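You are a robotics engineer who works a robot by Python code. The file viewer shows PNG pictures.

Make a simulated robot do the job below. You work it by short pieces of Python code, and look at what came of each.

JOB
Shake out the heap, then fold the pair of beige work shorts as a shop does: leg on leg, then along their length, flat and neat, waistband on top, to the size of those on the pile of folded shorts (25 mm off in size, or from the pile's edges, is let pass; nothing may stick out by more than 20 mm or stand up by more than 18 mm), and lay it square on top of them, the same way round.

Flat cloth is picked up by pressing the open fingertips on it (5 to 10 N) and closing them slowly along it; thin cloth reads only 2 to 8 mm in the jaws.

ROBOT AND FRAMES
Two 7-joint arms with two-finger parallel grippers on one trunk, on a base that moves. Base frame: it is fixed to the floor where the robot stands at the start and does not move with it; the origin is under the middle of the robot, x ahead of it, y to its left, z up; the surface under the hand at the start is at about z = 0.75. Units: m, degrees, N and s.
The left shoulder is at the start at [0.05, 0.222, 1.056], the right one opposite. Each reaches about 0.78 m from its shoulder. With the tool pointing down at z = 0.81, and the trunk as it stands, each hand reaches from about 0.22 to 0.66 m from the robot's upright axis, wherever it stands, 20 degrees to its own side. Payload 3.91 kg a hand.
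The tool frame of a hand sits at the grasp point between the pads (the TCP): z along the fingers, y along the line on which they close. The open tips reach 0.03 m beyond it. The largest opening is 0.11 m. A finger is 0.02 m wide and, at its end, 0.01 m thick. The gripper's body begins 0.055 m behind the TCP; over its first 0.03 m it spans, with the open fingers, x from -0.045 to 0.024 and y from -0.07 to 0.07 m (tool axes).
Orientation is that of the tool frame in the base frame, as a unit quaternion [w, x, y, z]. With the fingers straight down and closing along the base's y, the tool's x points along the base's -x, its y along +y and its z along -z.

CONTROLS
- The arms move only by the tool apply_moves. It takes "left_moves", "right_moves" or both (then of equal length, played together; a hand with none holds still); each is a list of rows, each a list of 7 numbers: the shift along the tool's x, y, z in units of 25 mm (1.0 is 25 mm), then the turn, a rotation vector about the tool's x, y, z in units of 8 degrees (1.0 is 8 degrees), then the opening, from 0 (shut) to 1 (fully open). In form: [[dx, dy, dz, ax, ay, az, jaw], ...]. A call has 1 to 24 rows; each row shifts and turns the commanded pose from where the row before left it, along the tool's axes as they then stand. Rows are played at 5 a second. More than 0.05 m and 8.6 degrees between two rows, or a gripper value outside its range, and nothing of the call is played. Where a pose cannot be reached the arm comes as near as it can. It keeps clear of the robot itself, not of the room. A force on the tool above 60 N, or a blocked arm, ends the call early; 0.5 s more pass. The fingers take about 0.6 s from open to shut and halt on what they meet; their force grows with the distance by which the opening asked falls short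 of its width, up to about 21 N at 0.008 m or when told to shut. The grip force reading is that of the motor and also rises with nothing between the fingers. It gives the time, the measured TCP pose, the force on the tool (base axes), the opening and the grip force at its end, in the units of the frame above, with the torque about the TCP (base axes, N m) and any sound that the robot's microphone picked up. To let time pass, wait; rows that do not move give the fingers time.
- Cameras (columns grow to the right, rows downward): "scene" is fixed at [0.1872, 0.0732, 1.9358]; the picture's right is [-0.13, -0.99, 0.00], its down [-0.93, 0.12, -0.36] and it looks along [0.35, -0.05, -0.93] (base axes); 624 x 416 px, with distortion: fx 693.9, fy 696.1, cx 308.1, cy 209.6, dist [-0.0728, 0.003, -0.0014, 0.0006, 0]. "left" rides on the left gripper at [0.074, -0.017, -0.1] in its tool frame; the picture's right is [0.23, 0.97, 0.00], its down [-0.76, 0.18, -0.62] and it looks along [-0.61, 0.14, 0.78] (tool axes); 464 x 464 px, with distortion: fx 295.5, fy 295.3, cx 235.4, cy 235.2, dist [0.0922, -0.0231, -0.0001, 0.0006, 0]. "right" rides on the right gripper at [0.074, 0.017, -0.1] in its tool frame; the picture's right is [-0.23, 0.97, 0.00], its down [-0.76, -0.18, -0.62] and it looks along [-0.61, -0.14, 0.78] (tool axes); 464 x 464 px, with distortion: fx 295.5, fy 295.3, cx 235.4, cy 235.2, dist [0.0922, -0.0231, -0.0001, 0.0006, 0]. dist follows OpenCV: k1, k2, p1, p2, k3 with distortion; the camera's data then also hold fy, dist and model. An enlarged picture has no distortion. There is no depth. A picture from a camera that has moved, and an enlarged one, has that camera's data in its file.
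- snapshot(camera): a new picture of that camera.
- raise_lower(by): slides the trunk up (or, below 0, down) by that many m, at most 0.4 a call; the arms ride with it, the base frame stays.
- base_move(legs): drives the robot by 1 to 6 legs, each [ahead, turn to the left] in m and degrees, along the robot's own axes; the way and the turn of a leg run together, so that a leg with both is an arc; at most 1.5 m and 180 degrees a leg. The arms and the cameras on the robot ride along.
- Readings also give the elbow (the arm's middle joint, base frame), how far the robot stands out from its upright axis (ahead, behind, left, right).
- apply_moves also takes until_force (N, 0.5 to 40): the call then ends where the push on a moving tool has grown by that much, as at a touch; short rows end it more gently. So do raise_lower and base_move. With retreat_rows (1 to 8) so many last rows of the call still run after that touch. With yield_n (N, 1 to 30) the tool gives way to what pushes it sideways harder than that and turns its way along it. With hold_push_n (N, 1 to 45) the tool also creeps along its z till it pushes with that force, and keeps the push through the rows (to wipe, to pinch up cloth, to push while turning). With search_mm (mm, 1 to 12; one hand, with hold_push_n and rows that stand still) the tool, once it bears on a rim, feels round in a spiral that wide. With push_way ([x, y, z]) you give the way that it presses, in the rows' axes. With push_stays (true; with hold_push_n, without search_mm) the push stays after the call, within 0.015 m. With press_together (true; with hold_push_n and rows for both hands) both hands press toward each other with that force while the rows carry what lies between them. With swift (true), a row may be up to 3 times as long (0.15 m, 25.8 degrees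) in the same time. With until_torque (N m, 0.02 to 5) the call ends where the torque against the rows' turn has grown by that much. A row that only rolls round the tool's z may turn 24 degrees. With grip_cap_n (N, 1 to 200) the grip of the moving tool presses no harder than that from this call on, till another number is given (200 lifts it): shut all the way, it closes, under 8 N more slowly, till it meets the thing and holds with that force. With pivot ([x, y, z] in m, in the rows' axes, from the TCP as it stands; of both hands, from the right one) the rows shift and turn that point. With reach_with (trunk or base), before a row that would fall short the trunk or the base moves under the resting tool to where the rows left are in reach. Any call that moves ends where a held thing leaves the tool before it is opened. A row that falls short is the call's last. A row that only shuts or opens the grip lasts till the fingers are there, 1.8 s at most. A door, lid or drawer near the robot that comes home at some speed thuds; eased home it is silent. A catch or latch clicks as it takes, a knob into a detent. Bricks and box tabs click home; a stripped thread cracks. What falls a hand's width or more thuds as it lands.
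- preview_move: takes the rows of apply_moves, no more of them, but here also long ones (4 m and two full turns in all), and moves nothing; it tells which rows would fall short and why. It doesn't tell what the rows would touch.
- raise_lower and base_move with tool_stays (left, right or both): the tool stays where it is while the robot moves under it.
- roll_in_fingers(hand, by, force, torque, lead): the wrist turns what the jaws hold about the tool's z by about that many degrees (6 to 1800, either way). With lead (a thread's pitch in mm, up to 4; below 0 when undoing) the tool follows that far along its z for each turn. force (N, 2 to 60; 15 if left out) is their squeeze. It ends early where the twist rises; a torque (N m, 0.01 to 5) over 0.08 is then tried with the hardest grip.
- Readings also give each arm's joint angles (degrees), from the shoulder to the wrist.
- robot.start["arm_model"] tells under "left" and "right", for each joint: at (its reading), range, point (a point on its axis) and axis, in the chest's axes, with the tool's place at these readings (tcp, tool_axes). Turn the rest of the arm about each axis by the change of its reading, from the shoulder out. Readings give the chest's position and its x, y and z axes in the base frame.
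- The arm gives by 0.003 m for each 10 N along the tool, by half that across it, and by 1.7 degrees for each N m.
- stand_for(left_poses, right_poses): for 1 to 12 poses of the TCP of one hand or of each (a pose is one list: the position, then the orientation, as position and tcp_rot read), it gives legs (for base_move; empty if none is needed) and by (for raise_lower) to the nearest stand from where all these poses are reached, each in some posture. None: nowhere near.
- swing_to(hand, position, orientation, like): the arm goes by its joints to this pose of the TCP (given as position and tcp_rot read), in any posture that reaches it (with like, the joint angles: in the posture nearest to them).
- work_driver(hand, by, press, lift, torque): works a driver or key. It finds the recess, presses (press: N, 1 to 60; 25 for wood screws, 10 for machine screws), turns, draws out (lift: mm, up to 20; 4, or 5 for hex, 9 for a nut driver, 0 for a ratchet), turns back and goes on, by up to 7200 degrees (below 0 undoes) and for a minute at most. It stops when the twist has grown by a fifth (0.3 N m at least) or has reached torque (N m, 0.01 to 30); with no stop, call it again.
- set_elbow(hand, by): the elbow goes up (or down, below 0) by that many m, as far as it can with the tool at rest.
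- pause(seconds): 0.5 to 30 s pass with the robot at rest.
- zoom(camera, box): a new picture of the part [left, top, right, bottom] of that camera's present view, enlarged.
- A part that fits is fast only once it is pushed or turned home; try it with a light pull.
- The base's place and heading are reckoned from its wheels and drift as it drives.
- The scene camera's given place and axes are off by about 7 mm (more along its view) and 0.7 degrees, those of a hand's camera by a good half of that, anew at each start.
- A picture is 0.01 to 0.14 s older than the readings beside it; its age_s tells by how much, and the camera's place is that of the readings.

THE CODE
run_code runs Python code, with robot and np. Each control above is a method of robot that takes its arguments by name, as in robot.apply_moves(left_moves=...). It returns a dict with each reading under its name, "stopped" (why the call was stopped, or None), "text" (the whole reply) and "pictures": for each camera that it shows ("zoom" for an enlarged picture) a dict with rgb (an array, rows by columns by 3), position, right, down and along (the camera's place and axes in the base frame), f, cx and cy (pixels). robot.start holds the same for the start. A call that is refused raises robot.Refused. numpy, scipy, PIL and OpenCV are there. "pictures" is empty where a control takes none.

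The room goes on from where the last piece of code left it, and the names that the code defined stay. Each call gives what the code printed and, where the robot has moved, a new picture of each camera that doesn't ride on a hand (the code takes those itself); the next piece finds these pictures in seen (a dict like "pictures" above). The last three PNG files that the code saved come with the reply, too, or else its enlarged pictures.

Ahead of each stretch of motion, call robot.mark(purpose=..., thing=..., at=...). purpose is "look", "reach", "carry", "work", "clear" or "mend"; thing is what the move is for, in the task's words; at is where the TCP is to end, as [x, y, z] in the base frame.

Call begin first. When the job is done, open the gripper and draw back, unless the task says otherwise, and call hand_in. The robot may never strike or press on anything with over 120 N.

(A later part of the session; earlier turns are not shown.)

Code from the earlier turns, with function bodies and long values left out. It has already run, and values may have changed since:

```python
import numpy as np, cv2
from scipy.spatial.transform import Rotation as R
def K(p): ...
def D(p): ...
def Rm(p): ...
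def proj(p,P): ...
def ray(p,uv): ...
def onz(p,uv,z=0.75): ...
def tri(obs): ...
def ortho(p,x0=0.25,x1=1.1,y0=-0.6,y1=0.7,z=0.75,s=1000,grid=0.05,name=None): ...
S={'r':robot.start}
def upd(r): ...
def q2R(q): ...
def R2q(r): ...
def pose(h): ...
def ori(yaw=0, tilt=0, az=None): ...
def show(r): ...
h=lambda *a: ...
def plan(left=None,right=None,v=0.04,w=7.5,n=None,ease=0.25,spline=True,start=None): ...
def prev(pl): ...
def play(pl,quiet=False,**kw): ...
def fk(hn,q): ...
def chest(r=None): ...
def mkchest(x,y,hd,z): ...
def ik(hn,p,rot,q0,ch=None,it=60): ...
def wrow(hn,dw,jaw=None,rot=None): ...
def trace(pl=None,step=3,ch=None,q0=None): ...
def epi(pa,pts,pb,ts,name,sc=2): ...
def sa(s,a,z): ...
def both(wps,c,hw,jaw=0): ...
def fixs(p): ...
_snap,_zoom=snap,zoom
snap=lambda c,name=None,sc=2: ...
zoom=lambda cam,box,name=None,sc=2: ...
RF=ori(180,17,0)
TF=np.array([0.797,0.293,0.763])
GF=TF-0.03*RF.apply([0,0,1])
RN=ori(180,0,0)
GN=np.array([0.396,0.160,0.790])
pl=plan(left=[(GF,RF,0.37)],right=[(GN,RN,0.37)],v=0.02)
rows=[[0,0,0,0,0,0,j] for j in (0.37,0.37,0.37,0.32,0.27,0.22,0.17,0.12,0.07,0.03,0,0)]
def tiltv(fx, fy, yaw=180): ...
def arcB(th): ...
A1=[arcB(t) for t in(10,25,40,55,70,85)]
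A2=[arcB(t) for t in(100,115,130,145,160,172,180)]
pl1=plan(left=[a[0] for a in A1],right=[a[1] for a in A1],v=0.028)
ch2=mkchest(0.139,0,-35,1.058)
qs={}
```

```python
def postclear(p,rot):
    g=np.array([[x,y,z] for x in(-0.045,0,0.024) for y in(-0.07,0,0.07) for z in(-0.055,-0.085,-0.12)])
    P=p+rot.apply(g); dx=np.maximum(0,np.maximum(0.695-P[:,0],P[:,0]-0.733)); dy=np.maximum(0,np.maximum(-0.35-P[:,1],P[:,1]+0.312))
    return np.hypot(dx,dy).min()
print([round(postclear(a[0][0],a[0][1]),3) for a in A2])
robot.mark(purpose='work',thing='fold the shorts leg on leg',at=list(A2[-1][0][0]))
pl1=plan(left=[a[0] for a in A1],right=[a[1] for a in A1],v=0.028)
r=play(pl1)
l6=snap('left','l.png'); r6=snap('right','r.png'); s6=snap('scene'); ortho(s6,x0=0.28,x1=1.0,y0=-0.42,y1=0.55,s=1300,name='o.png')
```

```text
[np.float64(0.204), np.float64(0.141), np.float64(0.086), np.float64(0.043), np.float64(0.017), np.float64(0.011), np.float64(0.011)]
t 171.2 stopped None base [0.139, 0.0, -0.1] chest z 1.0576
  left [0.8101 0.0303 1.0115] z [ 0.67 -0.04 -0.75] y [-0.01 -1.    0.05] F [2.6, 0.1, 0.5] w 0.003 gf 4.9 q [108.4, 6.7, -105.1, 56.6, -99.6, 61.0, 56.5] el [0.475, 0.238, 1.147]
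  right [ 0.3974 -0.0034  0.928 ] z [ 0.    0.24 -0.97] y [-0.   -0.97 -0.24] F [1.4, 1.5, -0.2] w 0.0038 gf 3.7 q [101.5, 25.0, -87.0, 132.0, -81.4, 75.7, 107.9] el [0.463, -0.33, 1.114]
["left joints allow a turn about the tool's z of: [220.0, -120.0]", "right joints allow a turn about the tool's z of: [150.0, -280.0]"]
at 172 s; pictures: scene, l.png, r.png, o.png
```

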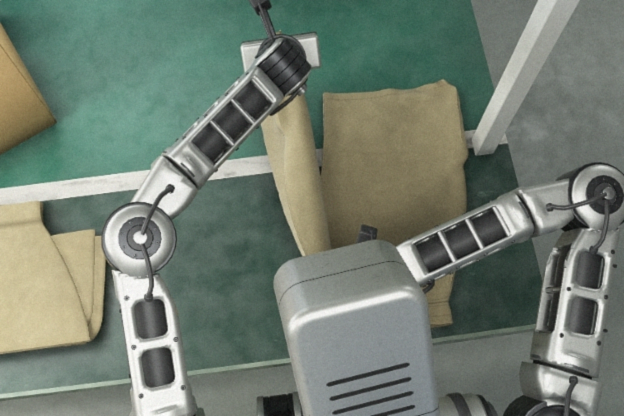

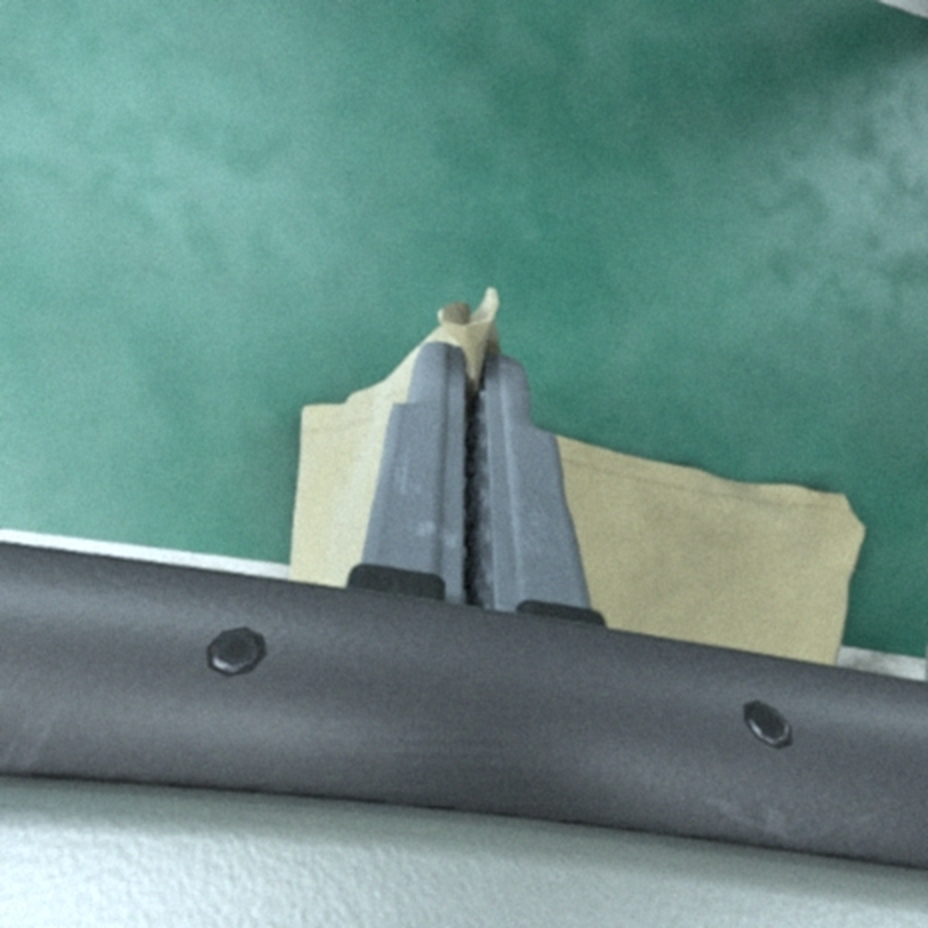

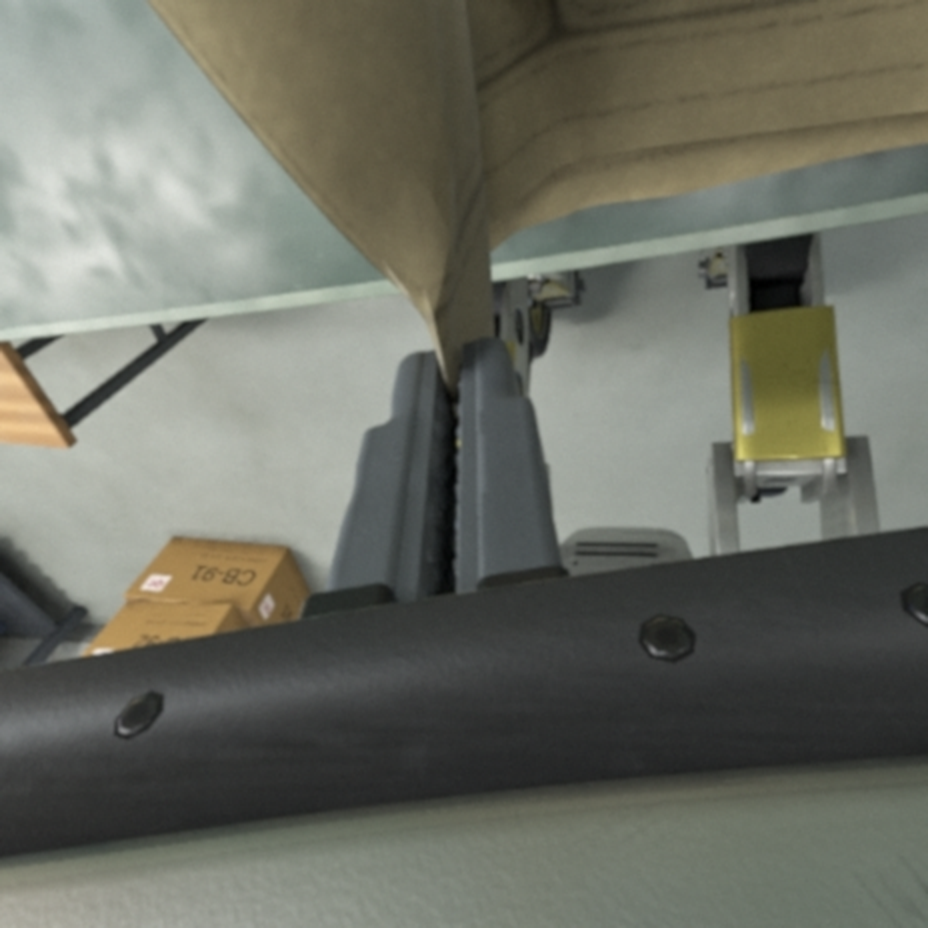

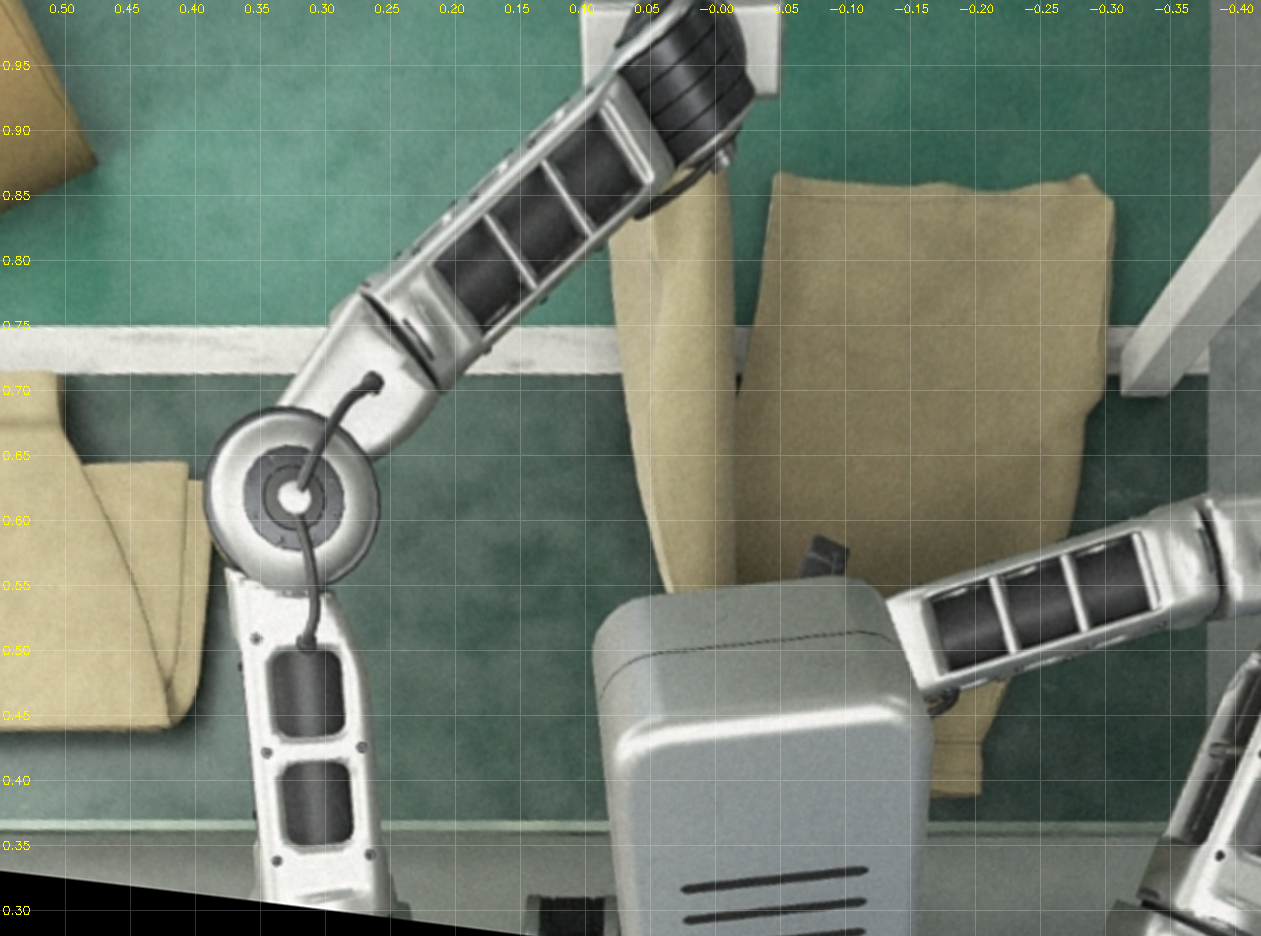

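```python
r=upd(robot.base_move(legs=[[0,-33]],tool_stays='both')); show(r); print(r['text'][-300:])
l6=snap('left','l.png'); r6=snap('right','r.png'); s6=snap('scene'); ortho(s6,x0=0.28,x1=1.0,y0=-0.42,y1=0.55,s=1300,name='o.png')
```

```text
t 178.1 stopped None base [0.1396, -0.0004, -33.9] chest z 1.0574
  left [0.8106 0.0206 1.0117] z [ 0.66 -0.06 -0.74] y [-0.03 -1.    0.05] F [0.1, -2.1, 0.4] w 0.003 gf 5.3 q [124.9, 61.4, -117.3, 99.2, -111.9, 73.6, 72.7] el [0.559, 0.291, 1.14]
  right [ 0.3978 -0.007   0.9278] z [ 0.01  0.24 -0.97] y [-0.01 -0.97 -0.24] F [0.5, -0.9, -1.2] w 0.0038 gf 4.5 q [98.9, -5.8, -85.3, 107.7, -78.5, 77.3, 80.7] el [0.327, -0.332, 1.104]
7.3, 80.7]
right_elbow: [0.327, -0.332, 1.104]
trunk travel left (down, up): [-0.299, 0.183]
robot x, y, heading: [0.1396, -0.0004, -33.9]
stands out: [0.57, 0.29, 0.54, 0.29]
chest position: [0.1407, 0.0001, 1.0574]
chest axes: [[0.8301, -0.5576, -0.0001], [0.5576, 0.8301, 0.0], [0.0001, 0.0, 1.0]]
at 178 s; pictures: scene, l.png, r.png, o.png
```

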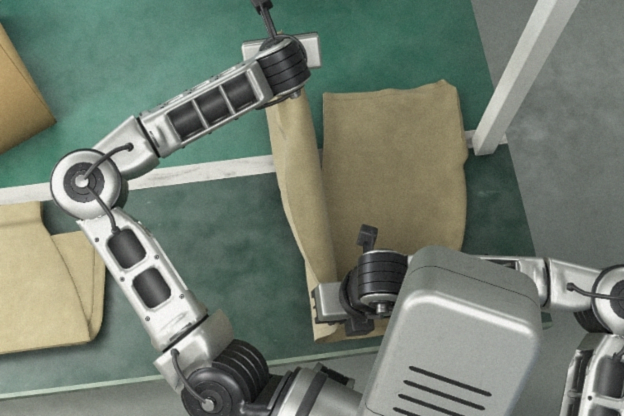

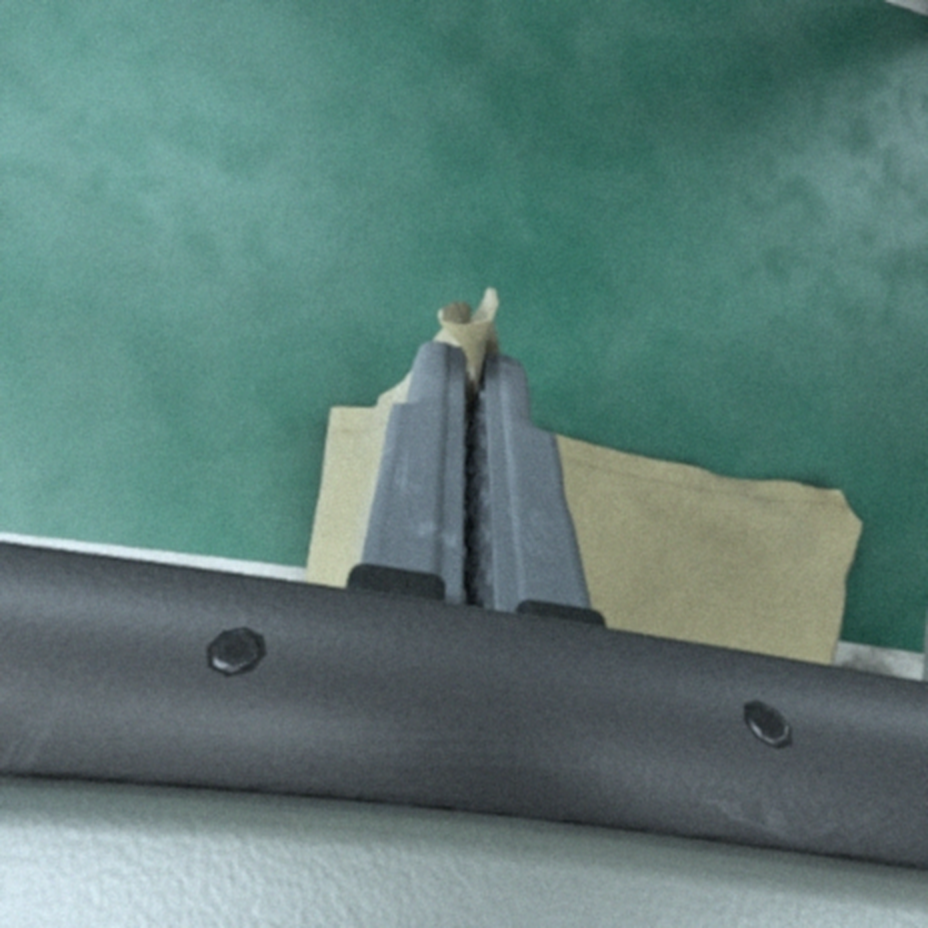

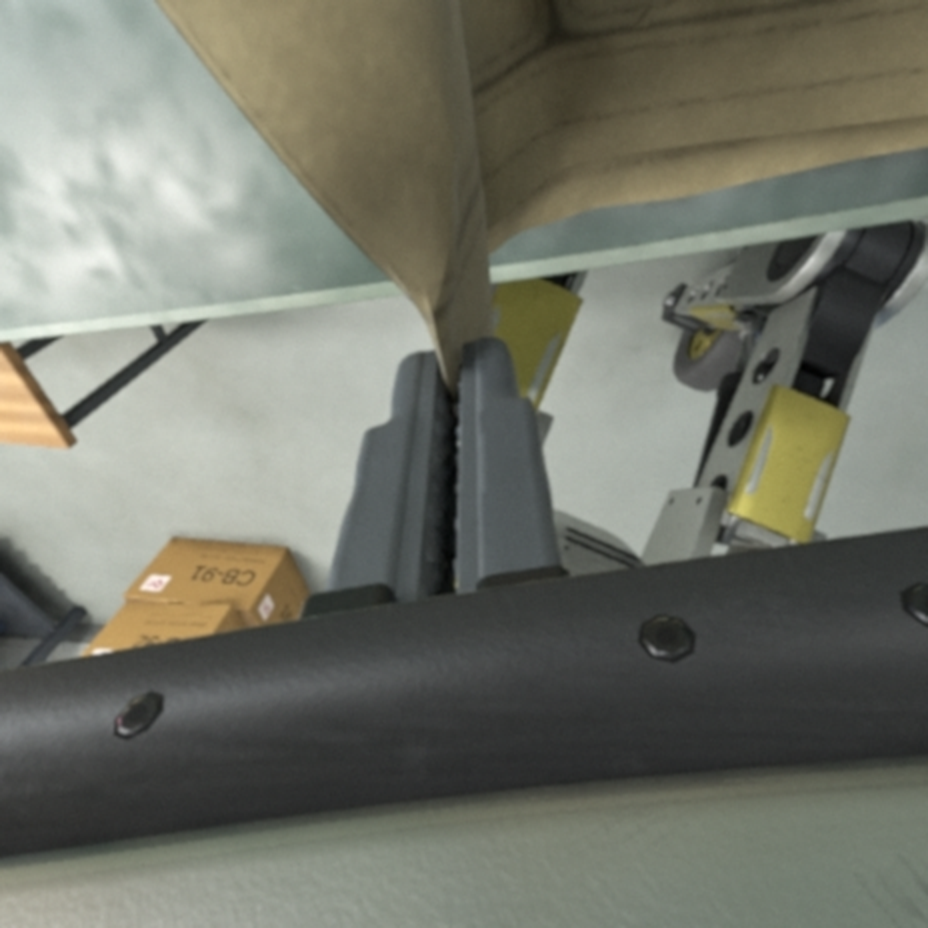

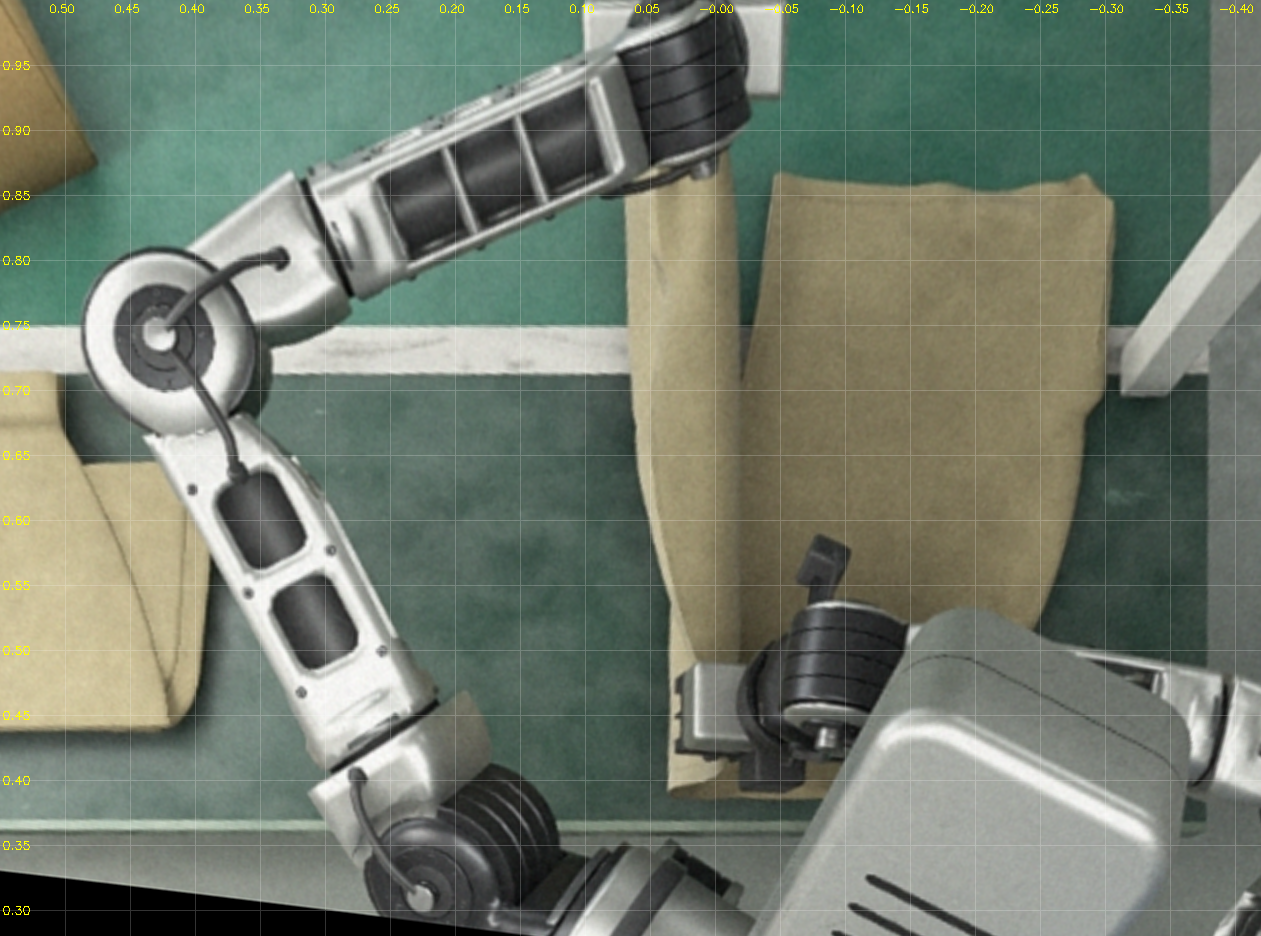

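```python
zl=zoom('left',[340,210,464,340],'z1.png')
print(np.round(onz(l6,[h(840,490)],0.7665),4),np.round(onz(l6,[h(862,523)],0.763),4))
print('stripe',np.round(onz(l6,[h(10,535),h(300,567),h(845,642),h(920,652)],0.75),4))
print('edge',np.round(onz(r6,[h(20,329),h(370,283),h(560,258),h(900,200)],0.75),4))
p,rot=pose('left')
```

```text
[[ 0.8478 -0.2922  0.7665]] [[ 0.8276 -0.3152  0.763 ]]
stripe [[ 0.7483  0.2183  0.75  ]
 [ 0.7471  0.0659  0.75  ]
 [ 0.7413 -0.323   0.75  ]
 [ 0.7412 -0.3844  0.75  ]]
edge [[ 3.746e-01  3.403e-01  7.500e-01]
 [ 3.732e-01  9.740e-02  7.500e-01]
 [ 3.708e-01  3.000e-04  7.500e-01]
 [ 3.700e-01 -1.262e-01  7.500e-01]]
at 178 s; pictures: z1.png
```

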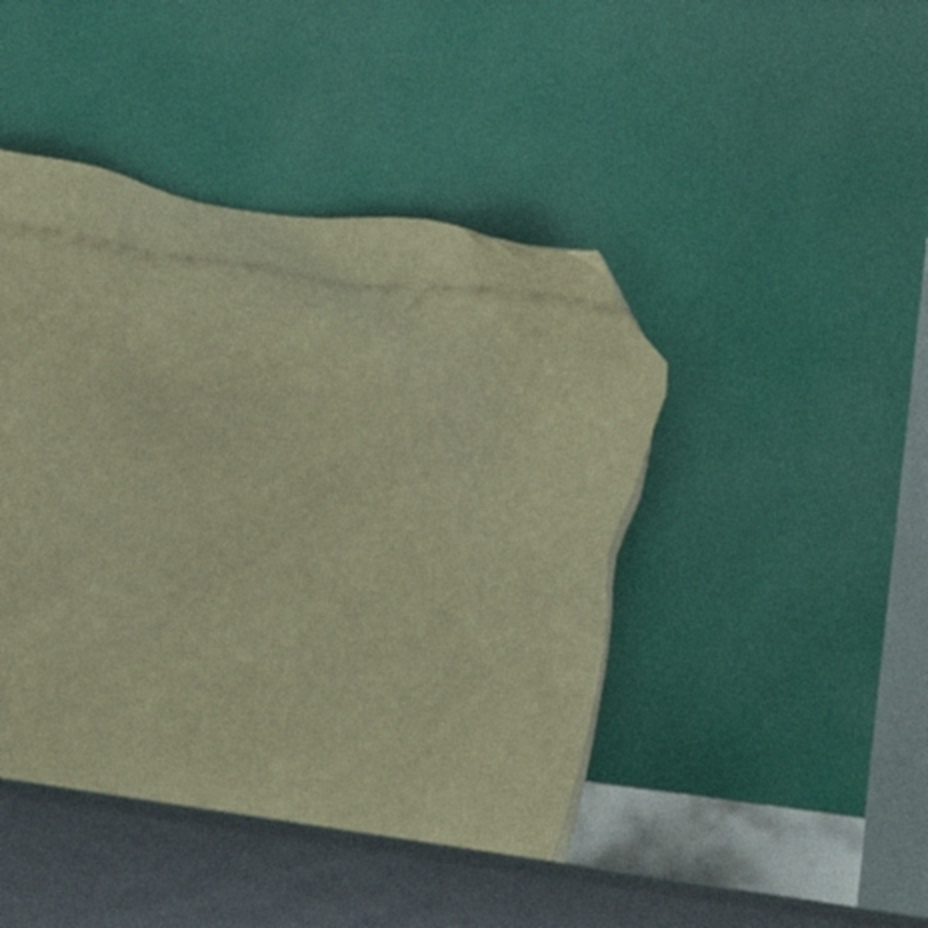

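```python
ODO={'R':R.from_euler('z',0.72,degrees=True),'t':None}
ODO['t']=np.array([0.14,0,0])-ODO['R'].apply([0.14,0,0])
def tw(P): return ODO['R'].apply(np.array(P,float))+ODO['t']
def upd(r):
    if 'left_position' in r:
        raw=r.get('raw',r); S['raw']=raw; r=dict(raw); r['raw']=raw
        for hn in('left','right'):
            r[hn+'_position']=tw(raw[hn+'_position']); r[hn+'_tcp_rot']=R2q(ODO['R']*q2R(raw[hn+'_tcp_rot'])); r[hn+'_elbow']=np.round(tw(raw[hn+'_elbow']),3).tolist()
        r['chest position']=tw(raw['chest position']); r['chest axes']=ODO['R'].apply(np.array(raw['chest axes']))
        S['r']=r
    return r
def fixp(p):
    if abs(p['position'][2]-1.9358)<1e-3: return fixs(p)
    p=dict(p); p['position']=tw(p['position'])
    for k in('right','down','along'): p[k]=ODO['R'].apply(p[k])
    return p
snap=lambda c,name=None,sc=2: fixp(_snap(c,name,sc))
zoom=lambda cam,box,name=None,sc=2: fixp(_zoom(cam,box,name,sc))
def mark(purpose,thing,at): robot.mark(purpose=purpose,thing=thing,at=[float(x) for x in ODO['R'].inv().apply(np.array(at,float)-ODO['t'])])
r=upd(r); show(r)
def arcB2(th):
    (pf,Rf,_),n=arcB(th); tip=pf+0.03*Rf.apply([0,0,1])
    Rf=tiltv(np.interp(th,[85,130,180],[42,33,24]),np.interp(th,[85,130,180],[-3,-14,-23]))
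    return (tip-0.03*Rf.apply([0,0,1]),Rf,0),n
A2=[arcB2(t) for t in(100,115,130,145,158,168)]
print([round(postclear(a[0][0],a[0][1]),3) for a in A2+[arcB2(180)]])
pl2=plan(left=[a[0] for a in A2+[arcB2(180)]],right=[a[1] for a in A2+[arcB2(180)]],v=0.028); prev(pl2)
pl2=plan(left=[a[0] for a in A2],right=[a[1] for a in A2],v=0.026)
mark('work','fold the shorts leg on leg',arcB2(180)[0][0])
r=play(pl2)
l6=snap('left','l.png'); r6=snap('right','r.png'); s6=snap('scene'); ortho(s6,x0=0.28,x1=1.0,y0=-0.42,y1=0.55,s=1300,name='o.png')
```

```text
t 178.1 stopped None base [0.1396, -0.0004, -33.9] chest z 1.0573999999999997
  left [0.8103 0.029  1.0117] z [ 0.67 -0.05 -0.74] y [-0.02 -1.    0.05] F [0.1, -2.1, 0.4] w 0.003 gf 5.3 q [124.9, 61.4, -117.3, 99.2, -111.9, 73.6, 72.7] el [0.555, 0.296, 1.14]
  right [ 0.3979 -0.0038  0.9278] z [ 0.    0.24 -0.97] y [-0.   -0.97 -0.24] F [0.5, -0.9, -1.2] w 0.0038 gf 4.5 q [98.9, -5.8, -85.3, 107.7, -78.5, 77.3, 80.7] el [0.331, -0.33, 1.104]
[np.float64(0.206), np.float64(0.145), np.float64(0.092), np.float64(0.051), np.float64(0.029), np.float64(0.022), np.float64(0.023)]
17 rows: every row is in reach
t 182.4 stopped None base [0.1396, -0.0004, -33.9] chest z 1.0576999999999999
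  left [ 0.8184 -0.2473  0.8393] z [ 0.43 -0.34 -0.84] y [-0.08 -0.94  0.34] F [-1.3, -1.1, 0.0] w 0.003 gf 4.7 q [89.6, 17.1, -105.0, 46.6, -96.4, 48.7, 69.2] el [0.584, 0.058, 1.05]
  right [ 0.4059 -0.1779  0.8205] z [-0.    0.53 -0.85] y [ 0.   -0.85 -0.53] F [1.6, 0.5, -0.3] w 0.0038 gf 3.9 q [74.8, 33.0, -87.8, 112.3, -80.3, 66.8, 40.7] el [0.192, -0.472, 0.99]
["left joints allow a turn about the tool's z of: [240.0, -100.0]", "right joints allow a turn about the tool's z of: [180.0, -210.0]"]
at 183 s; pictures: scene, l.png, r.png, o.png
```

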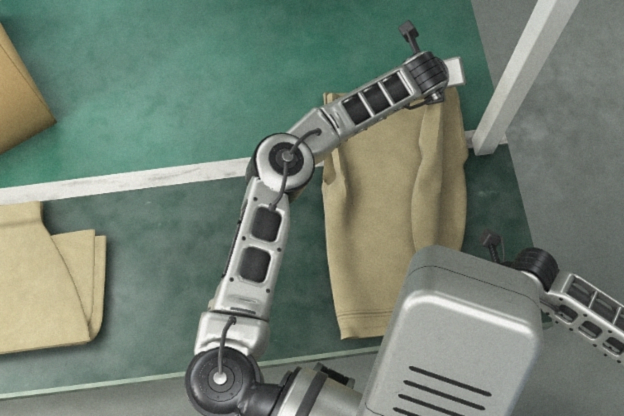

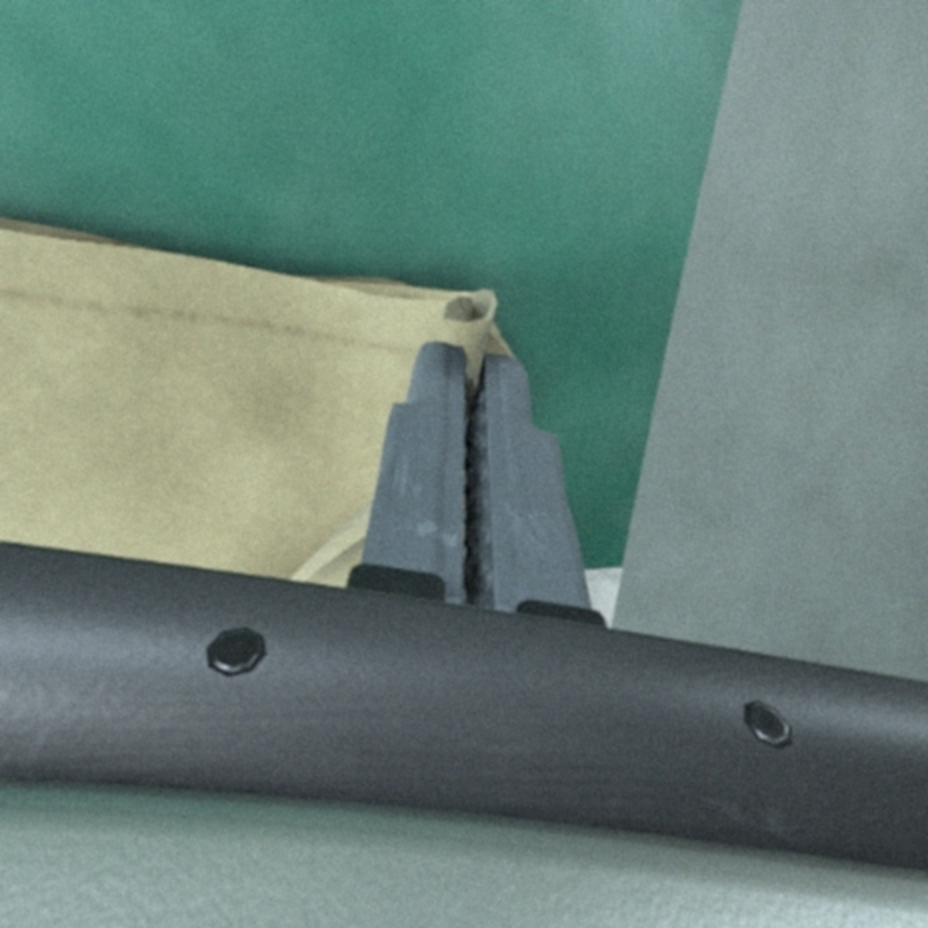

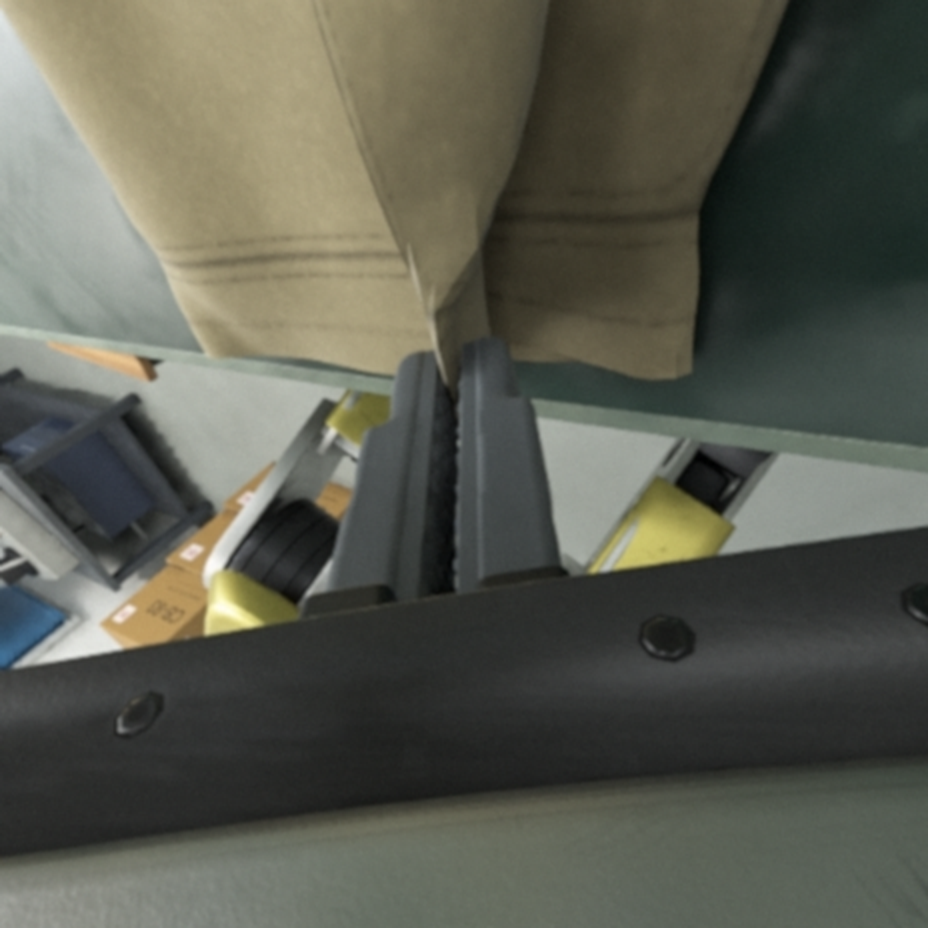

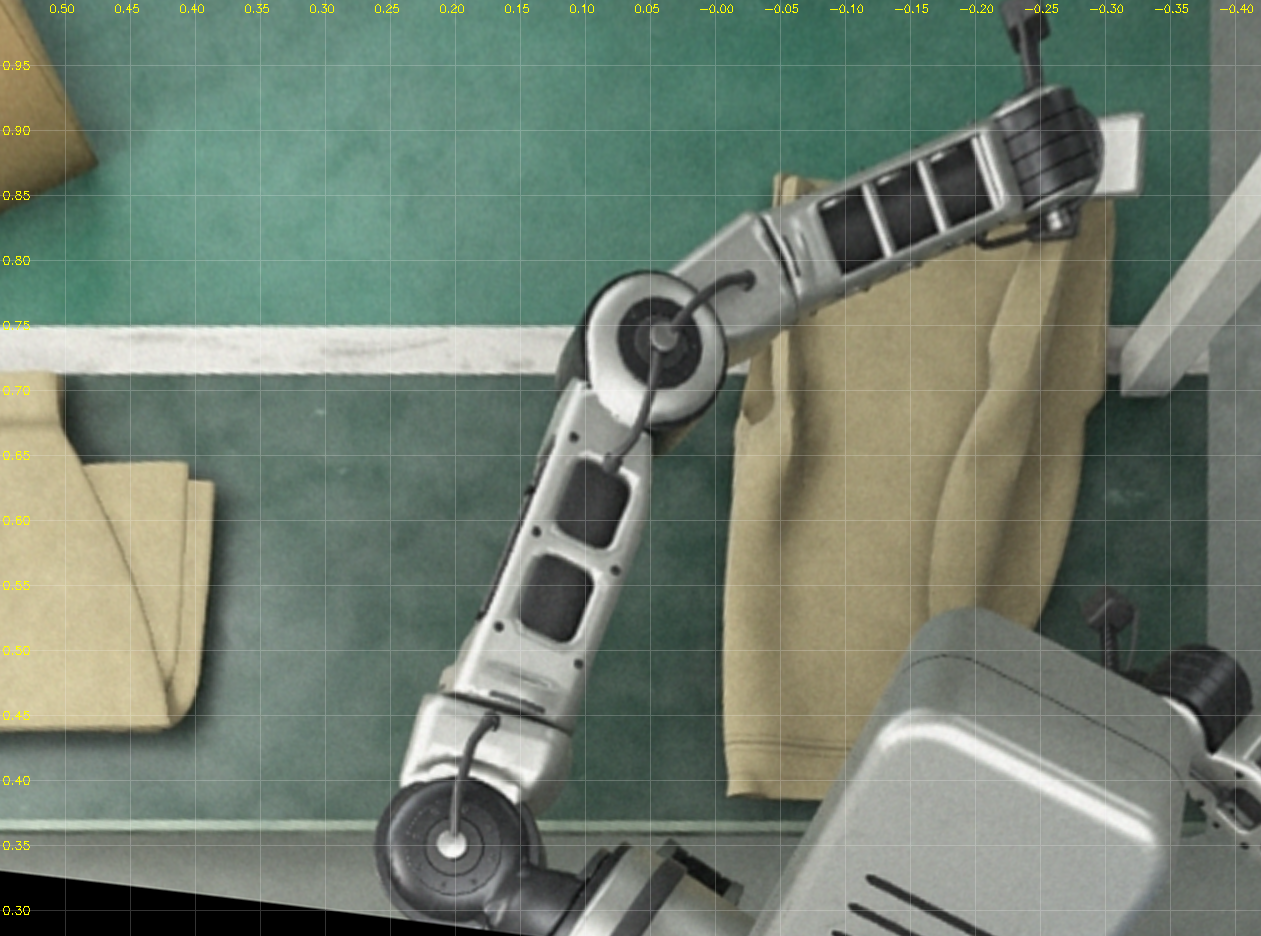

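```python
zs=zoom('scene',[300,70,490,270],'z1.png')
zs2=zoom('scene',[305,80,400,230],'z2.png')
```

```text
at 183 s; pictures: z1.png, z2.png
```

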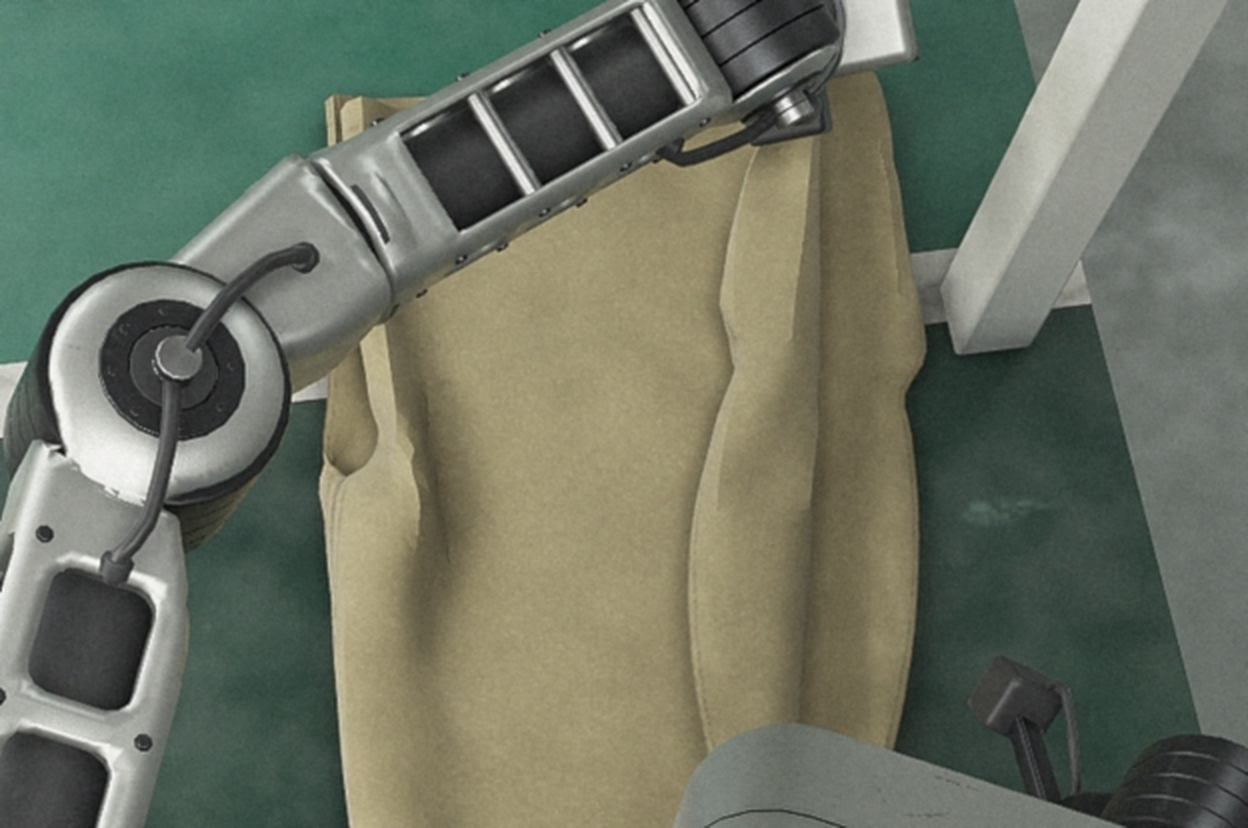

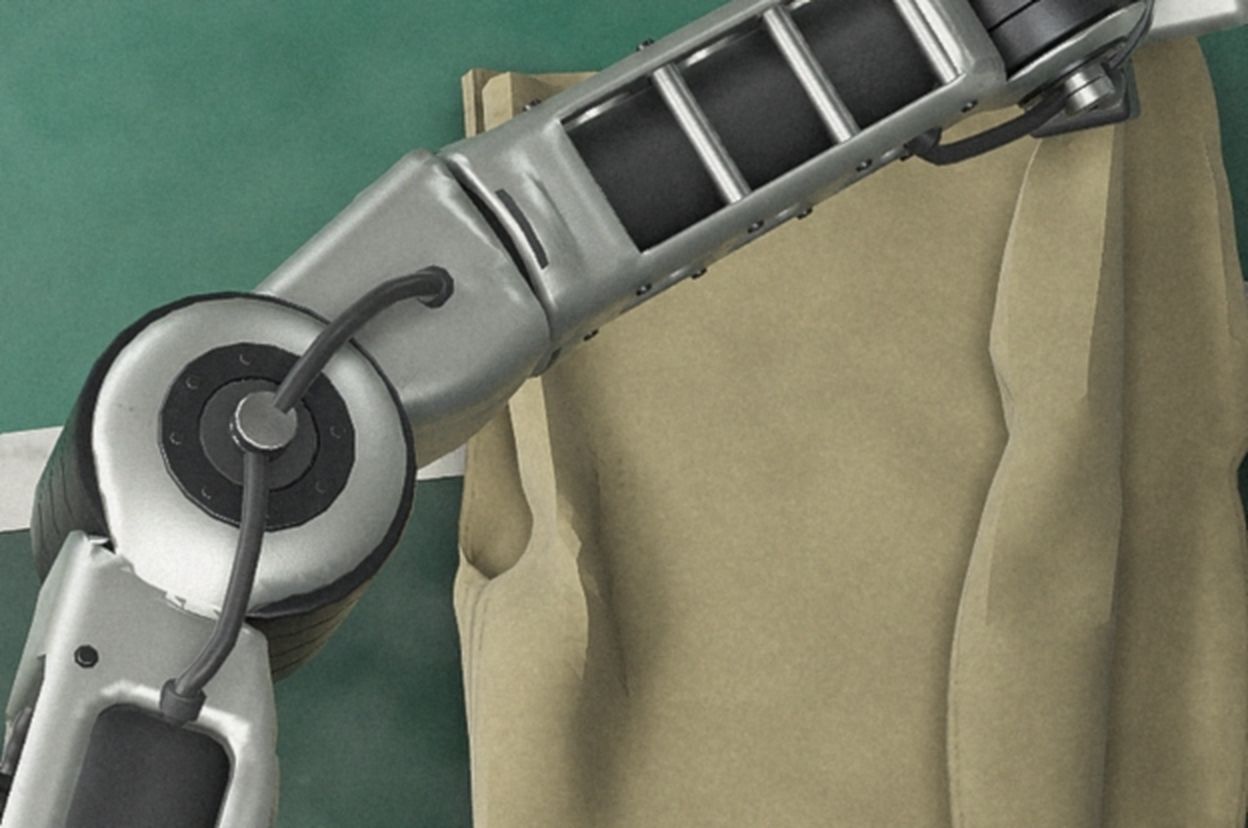

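```python
(pf,Rf,_),(pn,Rn,_)=arcB2(180)
pf=pf+[0.0,0.004,0.003]; pn=pn+[0,0.001,0.004]
pl=plan(left=[(pf,Rf,0)],right=[(pn,Rn,0)],v=0.018)
r=play(pl,quiet=True)
mark('clear','side edge of the shorts',pf+[0,0,0.07])
pl=plan(left=[(pf+[0.002,-0.004,0.008],Rf,0.3),(pf+[0.008,-0.012,0.03],Rf,0.36),(pf+[0.0,0.005,0.08],Rf,0.36)],
        right=[(pn+[0,-0.008,0.010],Rn,0.3),(pn+[0,-0.035,0.03],Rn,0.36),(pn+[0.0,-0.06,0.08],tiltv(0.01,28),0.36)],v=0.015)
for k in pl: pl[k]=[[0,0,-0.08,0,0,0,0.15]]+pl[k]
r=play(pl)
l6=snap('left','l.png'); r6=snap('right','r.png'); s6=snap('scene'); ortho(s6,x0=0.28,x1=1.0,y0=-0.42,y1=0.55,s=1300,name='o.png')
```

```text
["left joints allow a turn about the tool's z of: [230.0, -110.0]", "right joints allow a turn about the tool's z of: [140.0, -200.0]"]
t 186.0 stopped None base [0.1396, -0.0004, -33.9] chest z 1.0568999999999997
  left [ 0.8204 -0.2409  0.8761] z [ 0.39 -0.38 -0.84] y [-0.08 -0.92  0.38] F [1.0, -2.8, 0.1] w 0.0381 gf 0.0 q [93.3, 19.8, -103.9, 48.5, -90.7, 51.2, 65.3] el [0.589, 0.072, 1.069]
  right [ 0.4069 -0.2427  0.8773] z [ 0.    0.47 -0.88] y [-0.   -0.88 -0.47] F [0.3, 1.6, -1.6] w 0.0378 gf 0.1 q [81.9, 39.5, -82.5, 110.7, -72.7, 77.5, 35.9] el [0.166, -0.491, 1.025]
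["left joints allow a turn about the tool's z of: [230.0, -100.0]", "right joints allow a turn about the tool's z of: [140.0, -210.0]"]
at 186 s; pictures: scene, l.png, r.png, o.png
```

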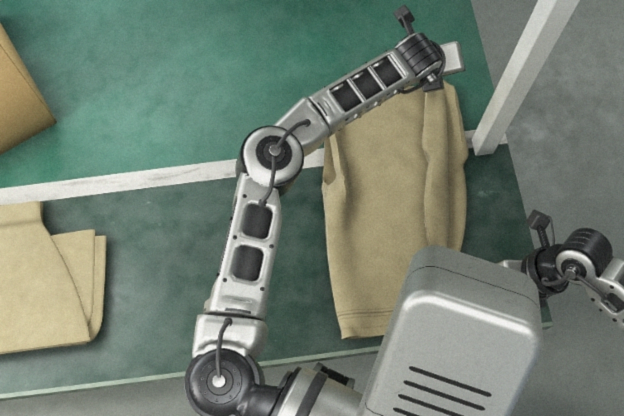

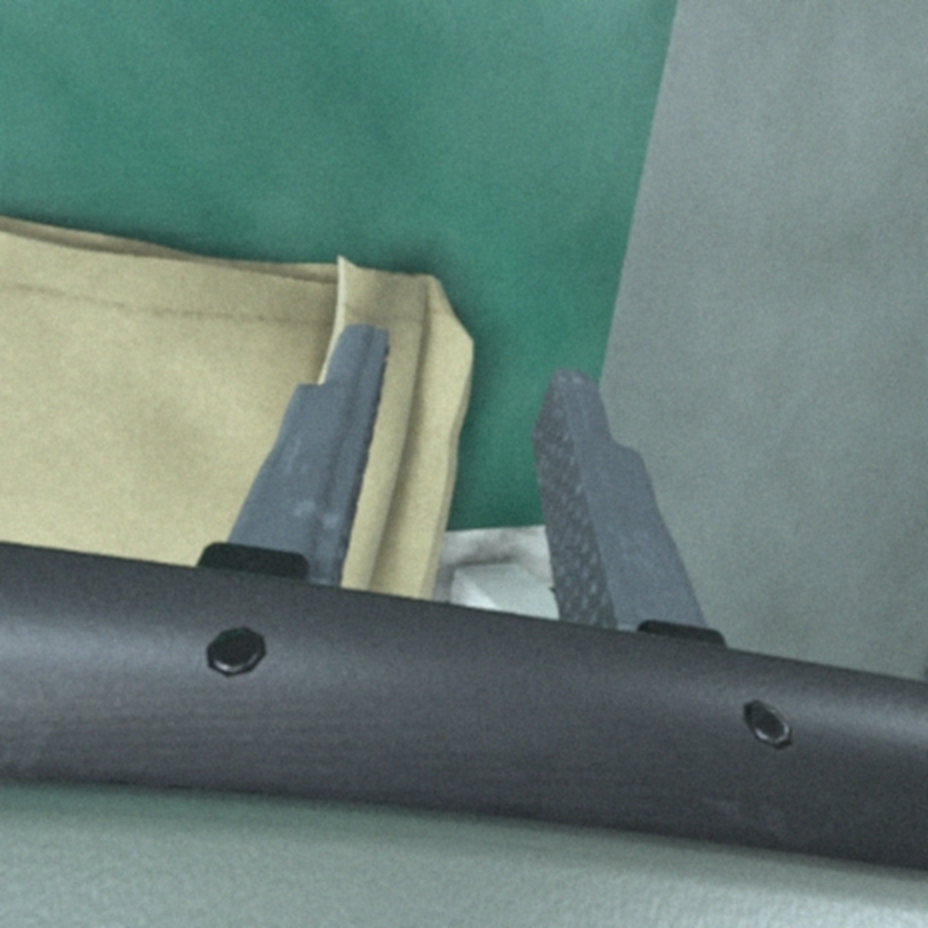

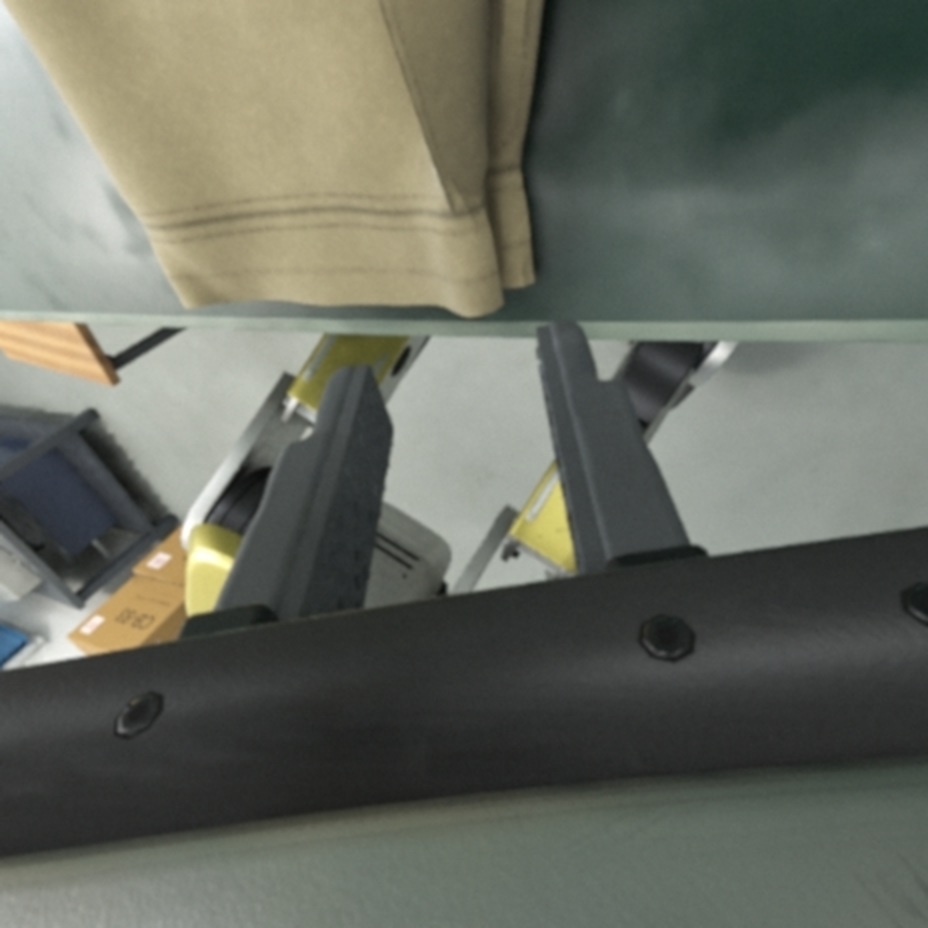

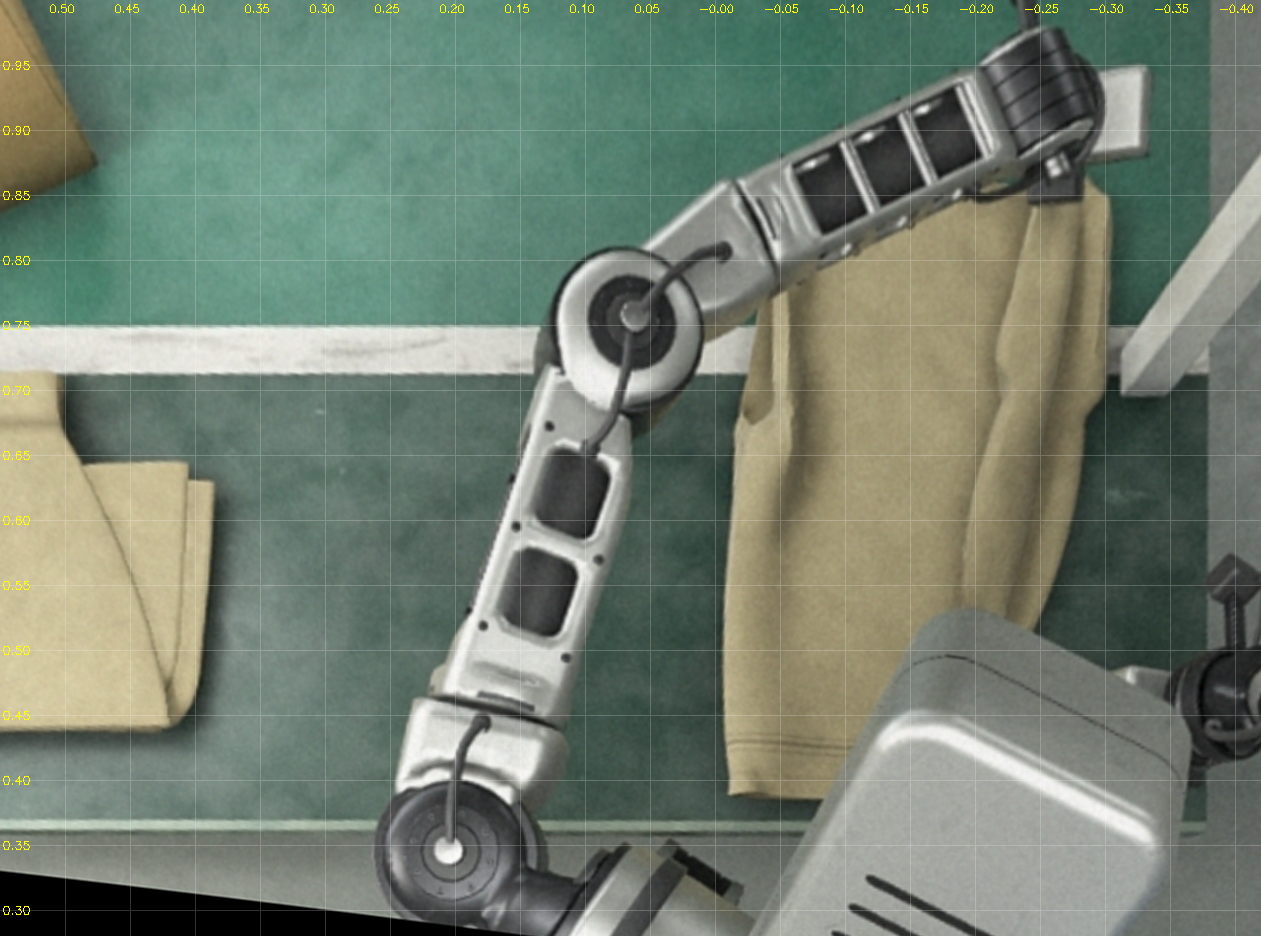

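```python
zs=zoom('scene',[300,70,490,350],'z1.png')
zr=zoom('right',[50,0,300,200],'z2.png')
```

```text
at 186 s; pictures: z1.png, z2.png
```

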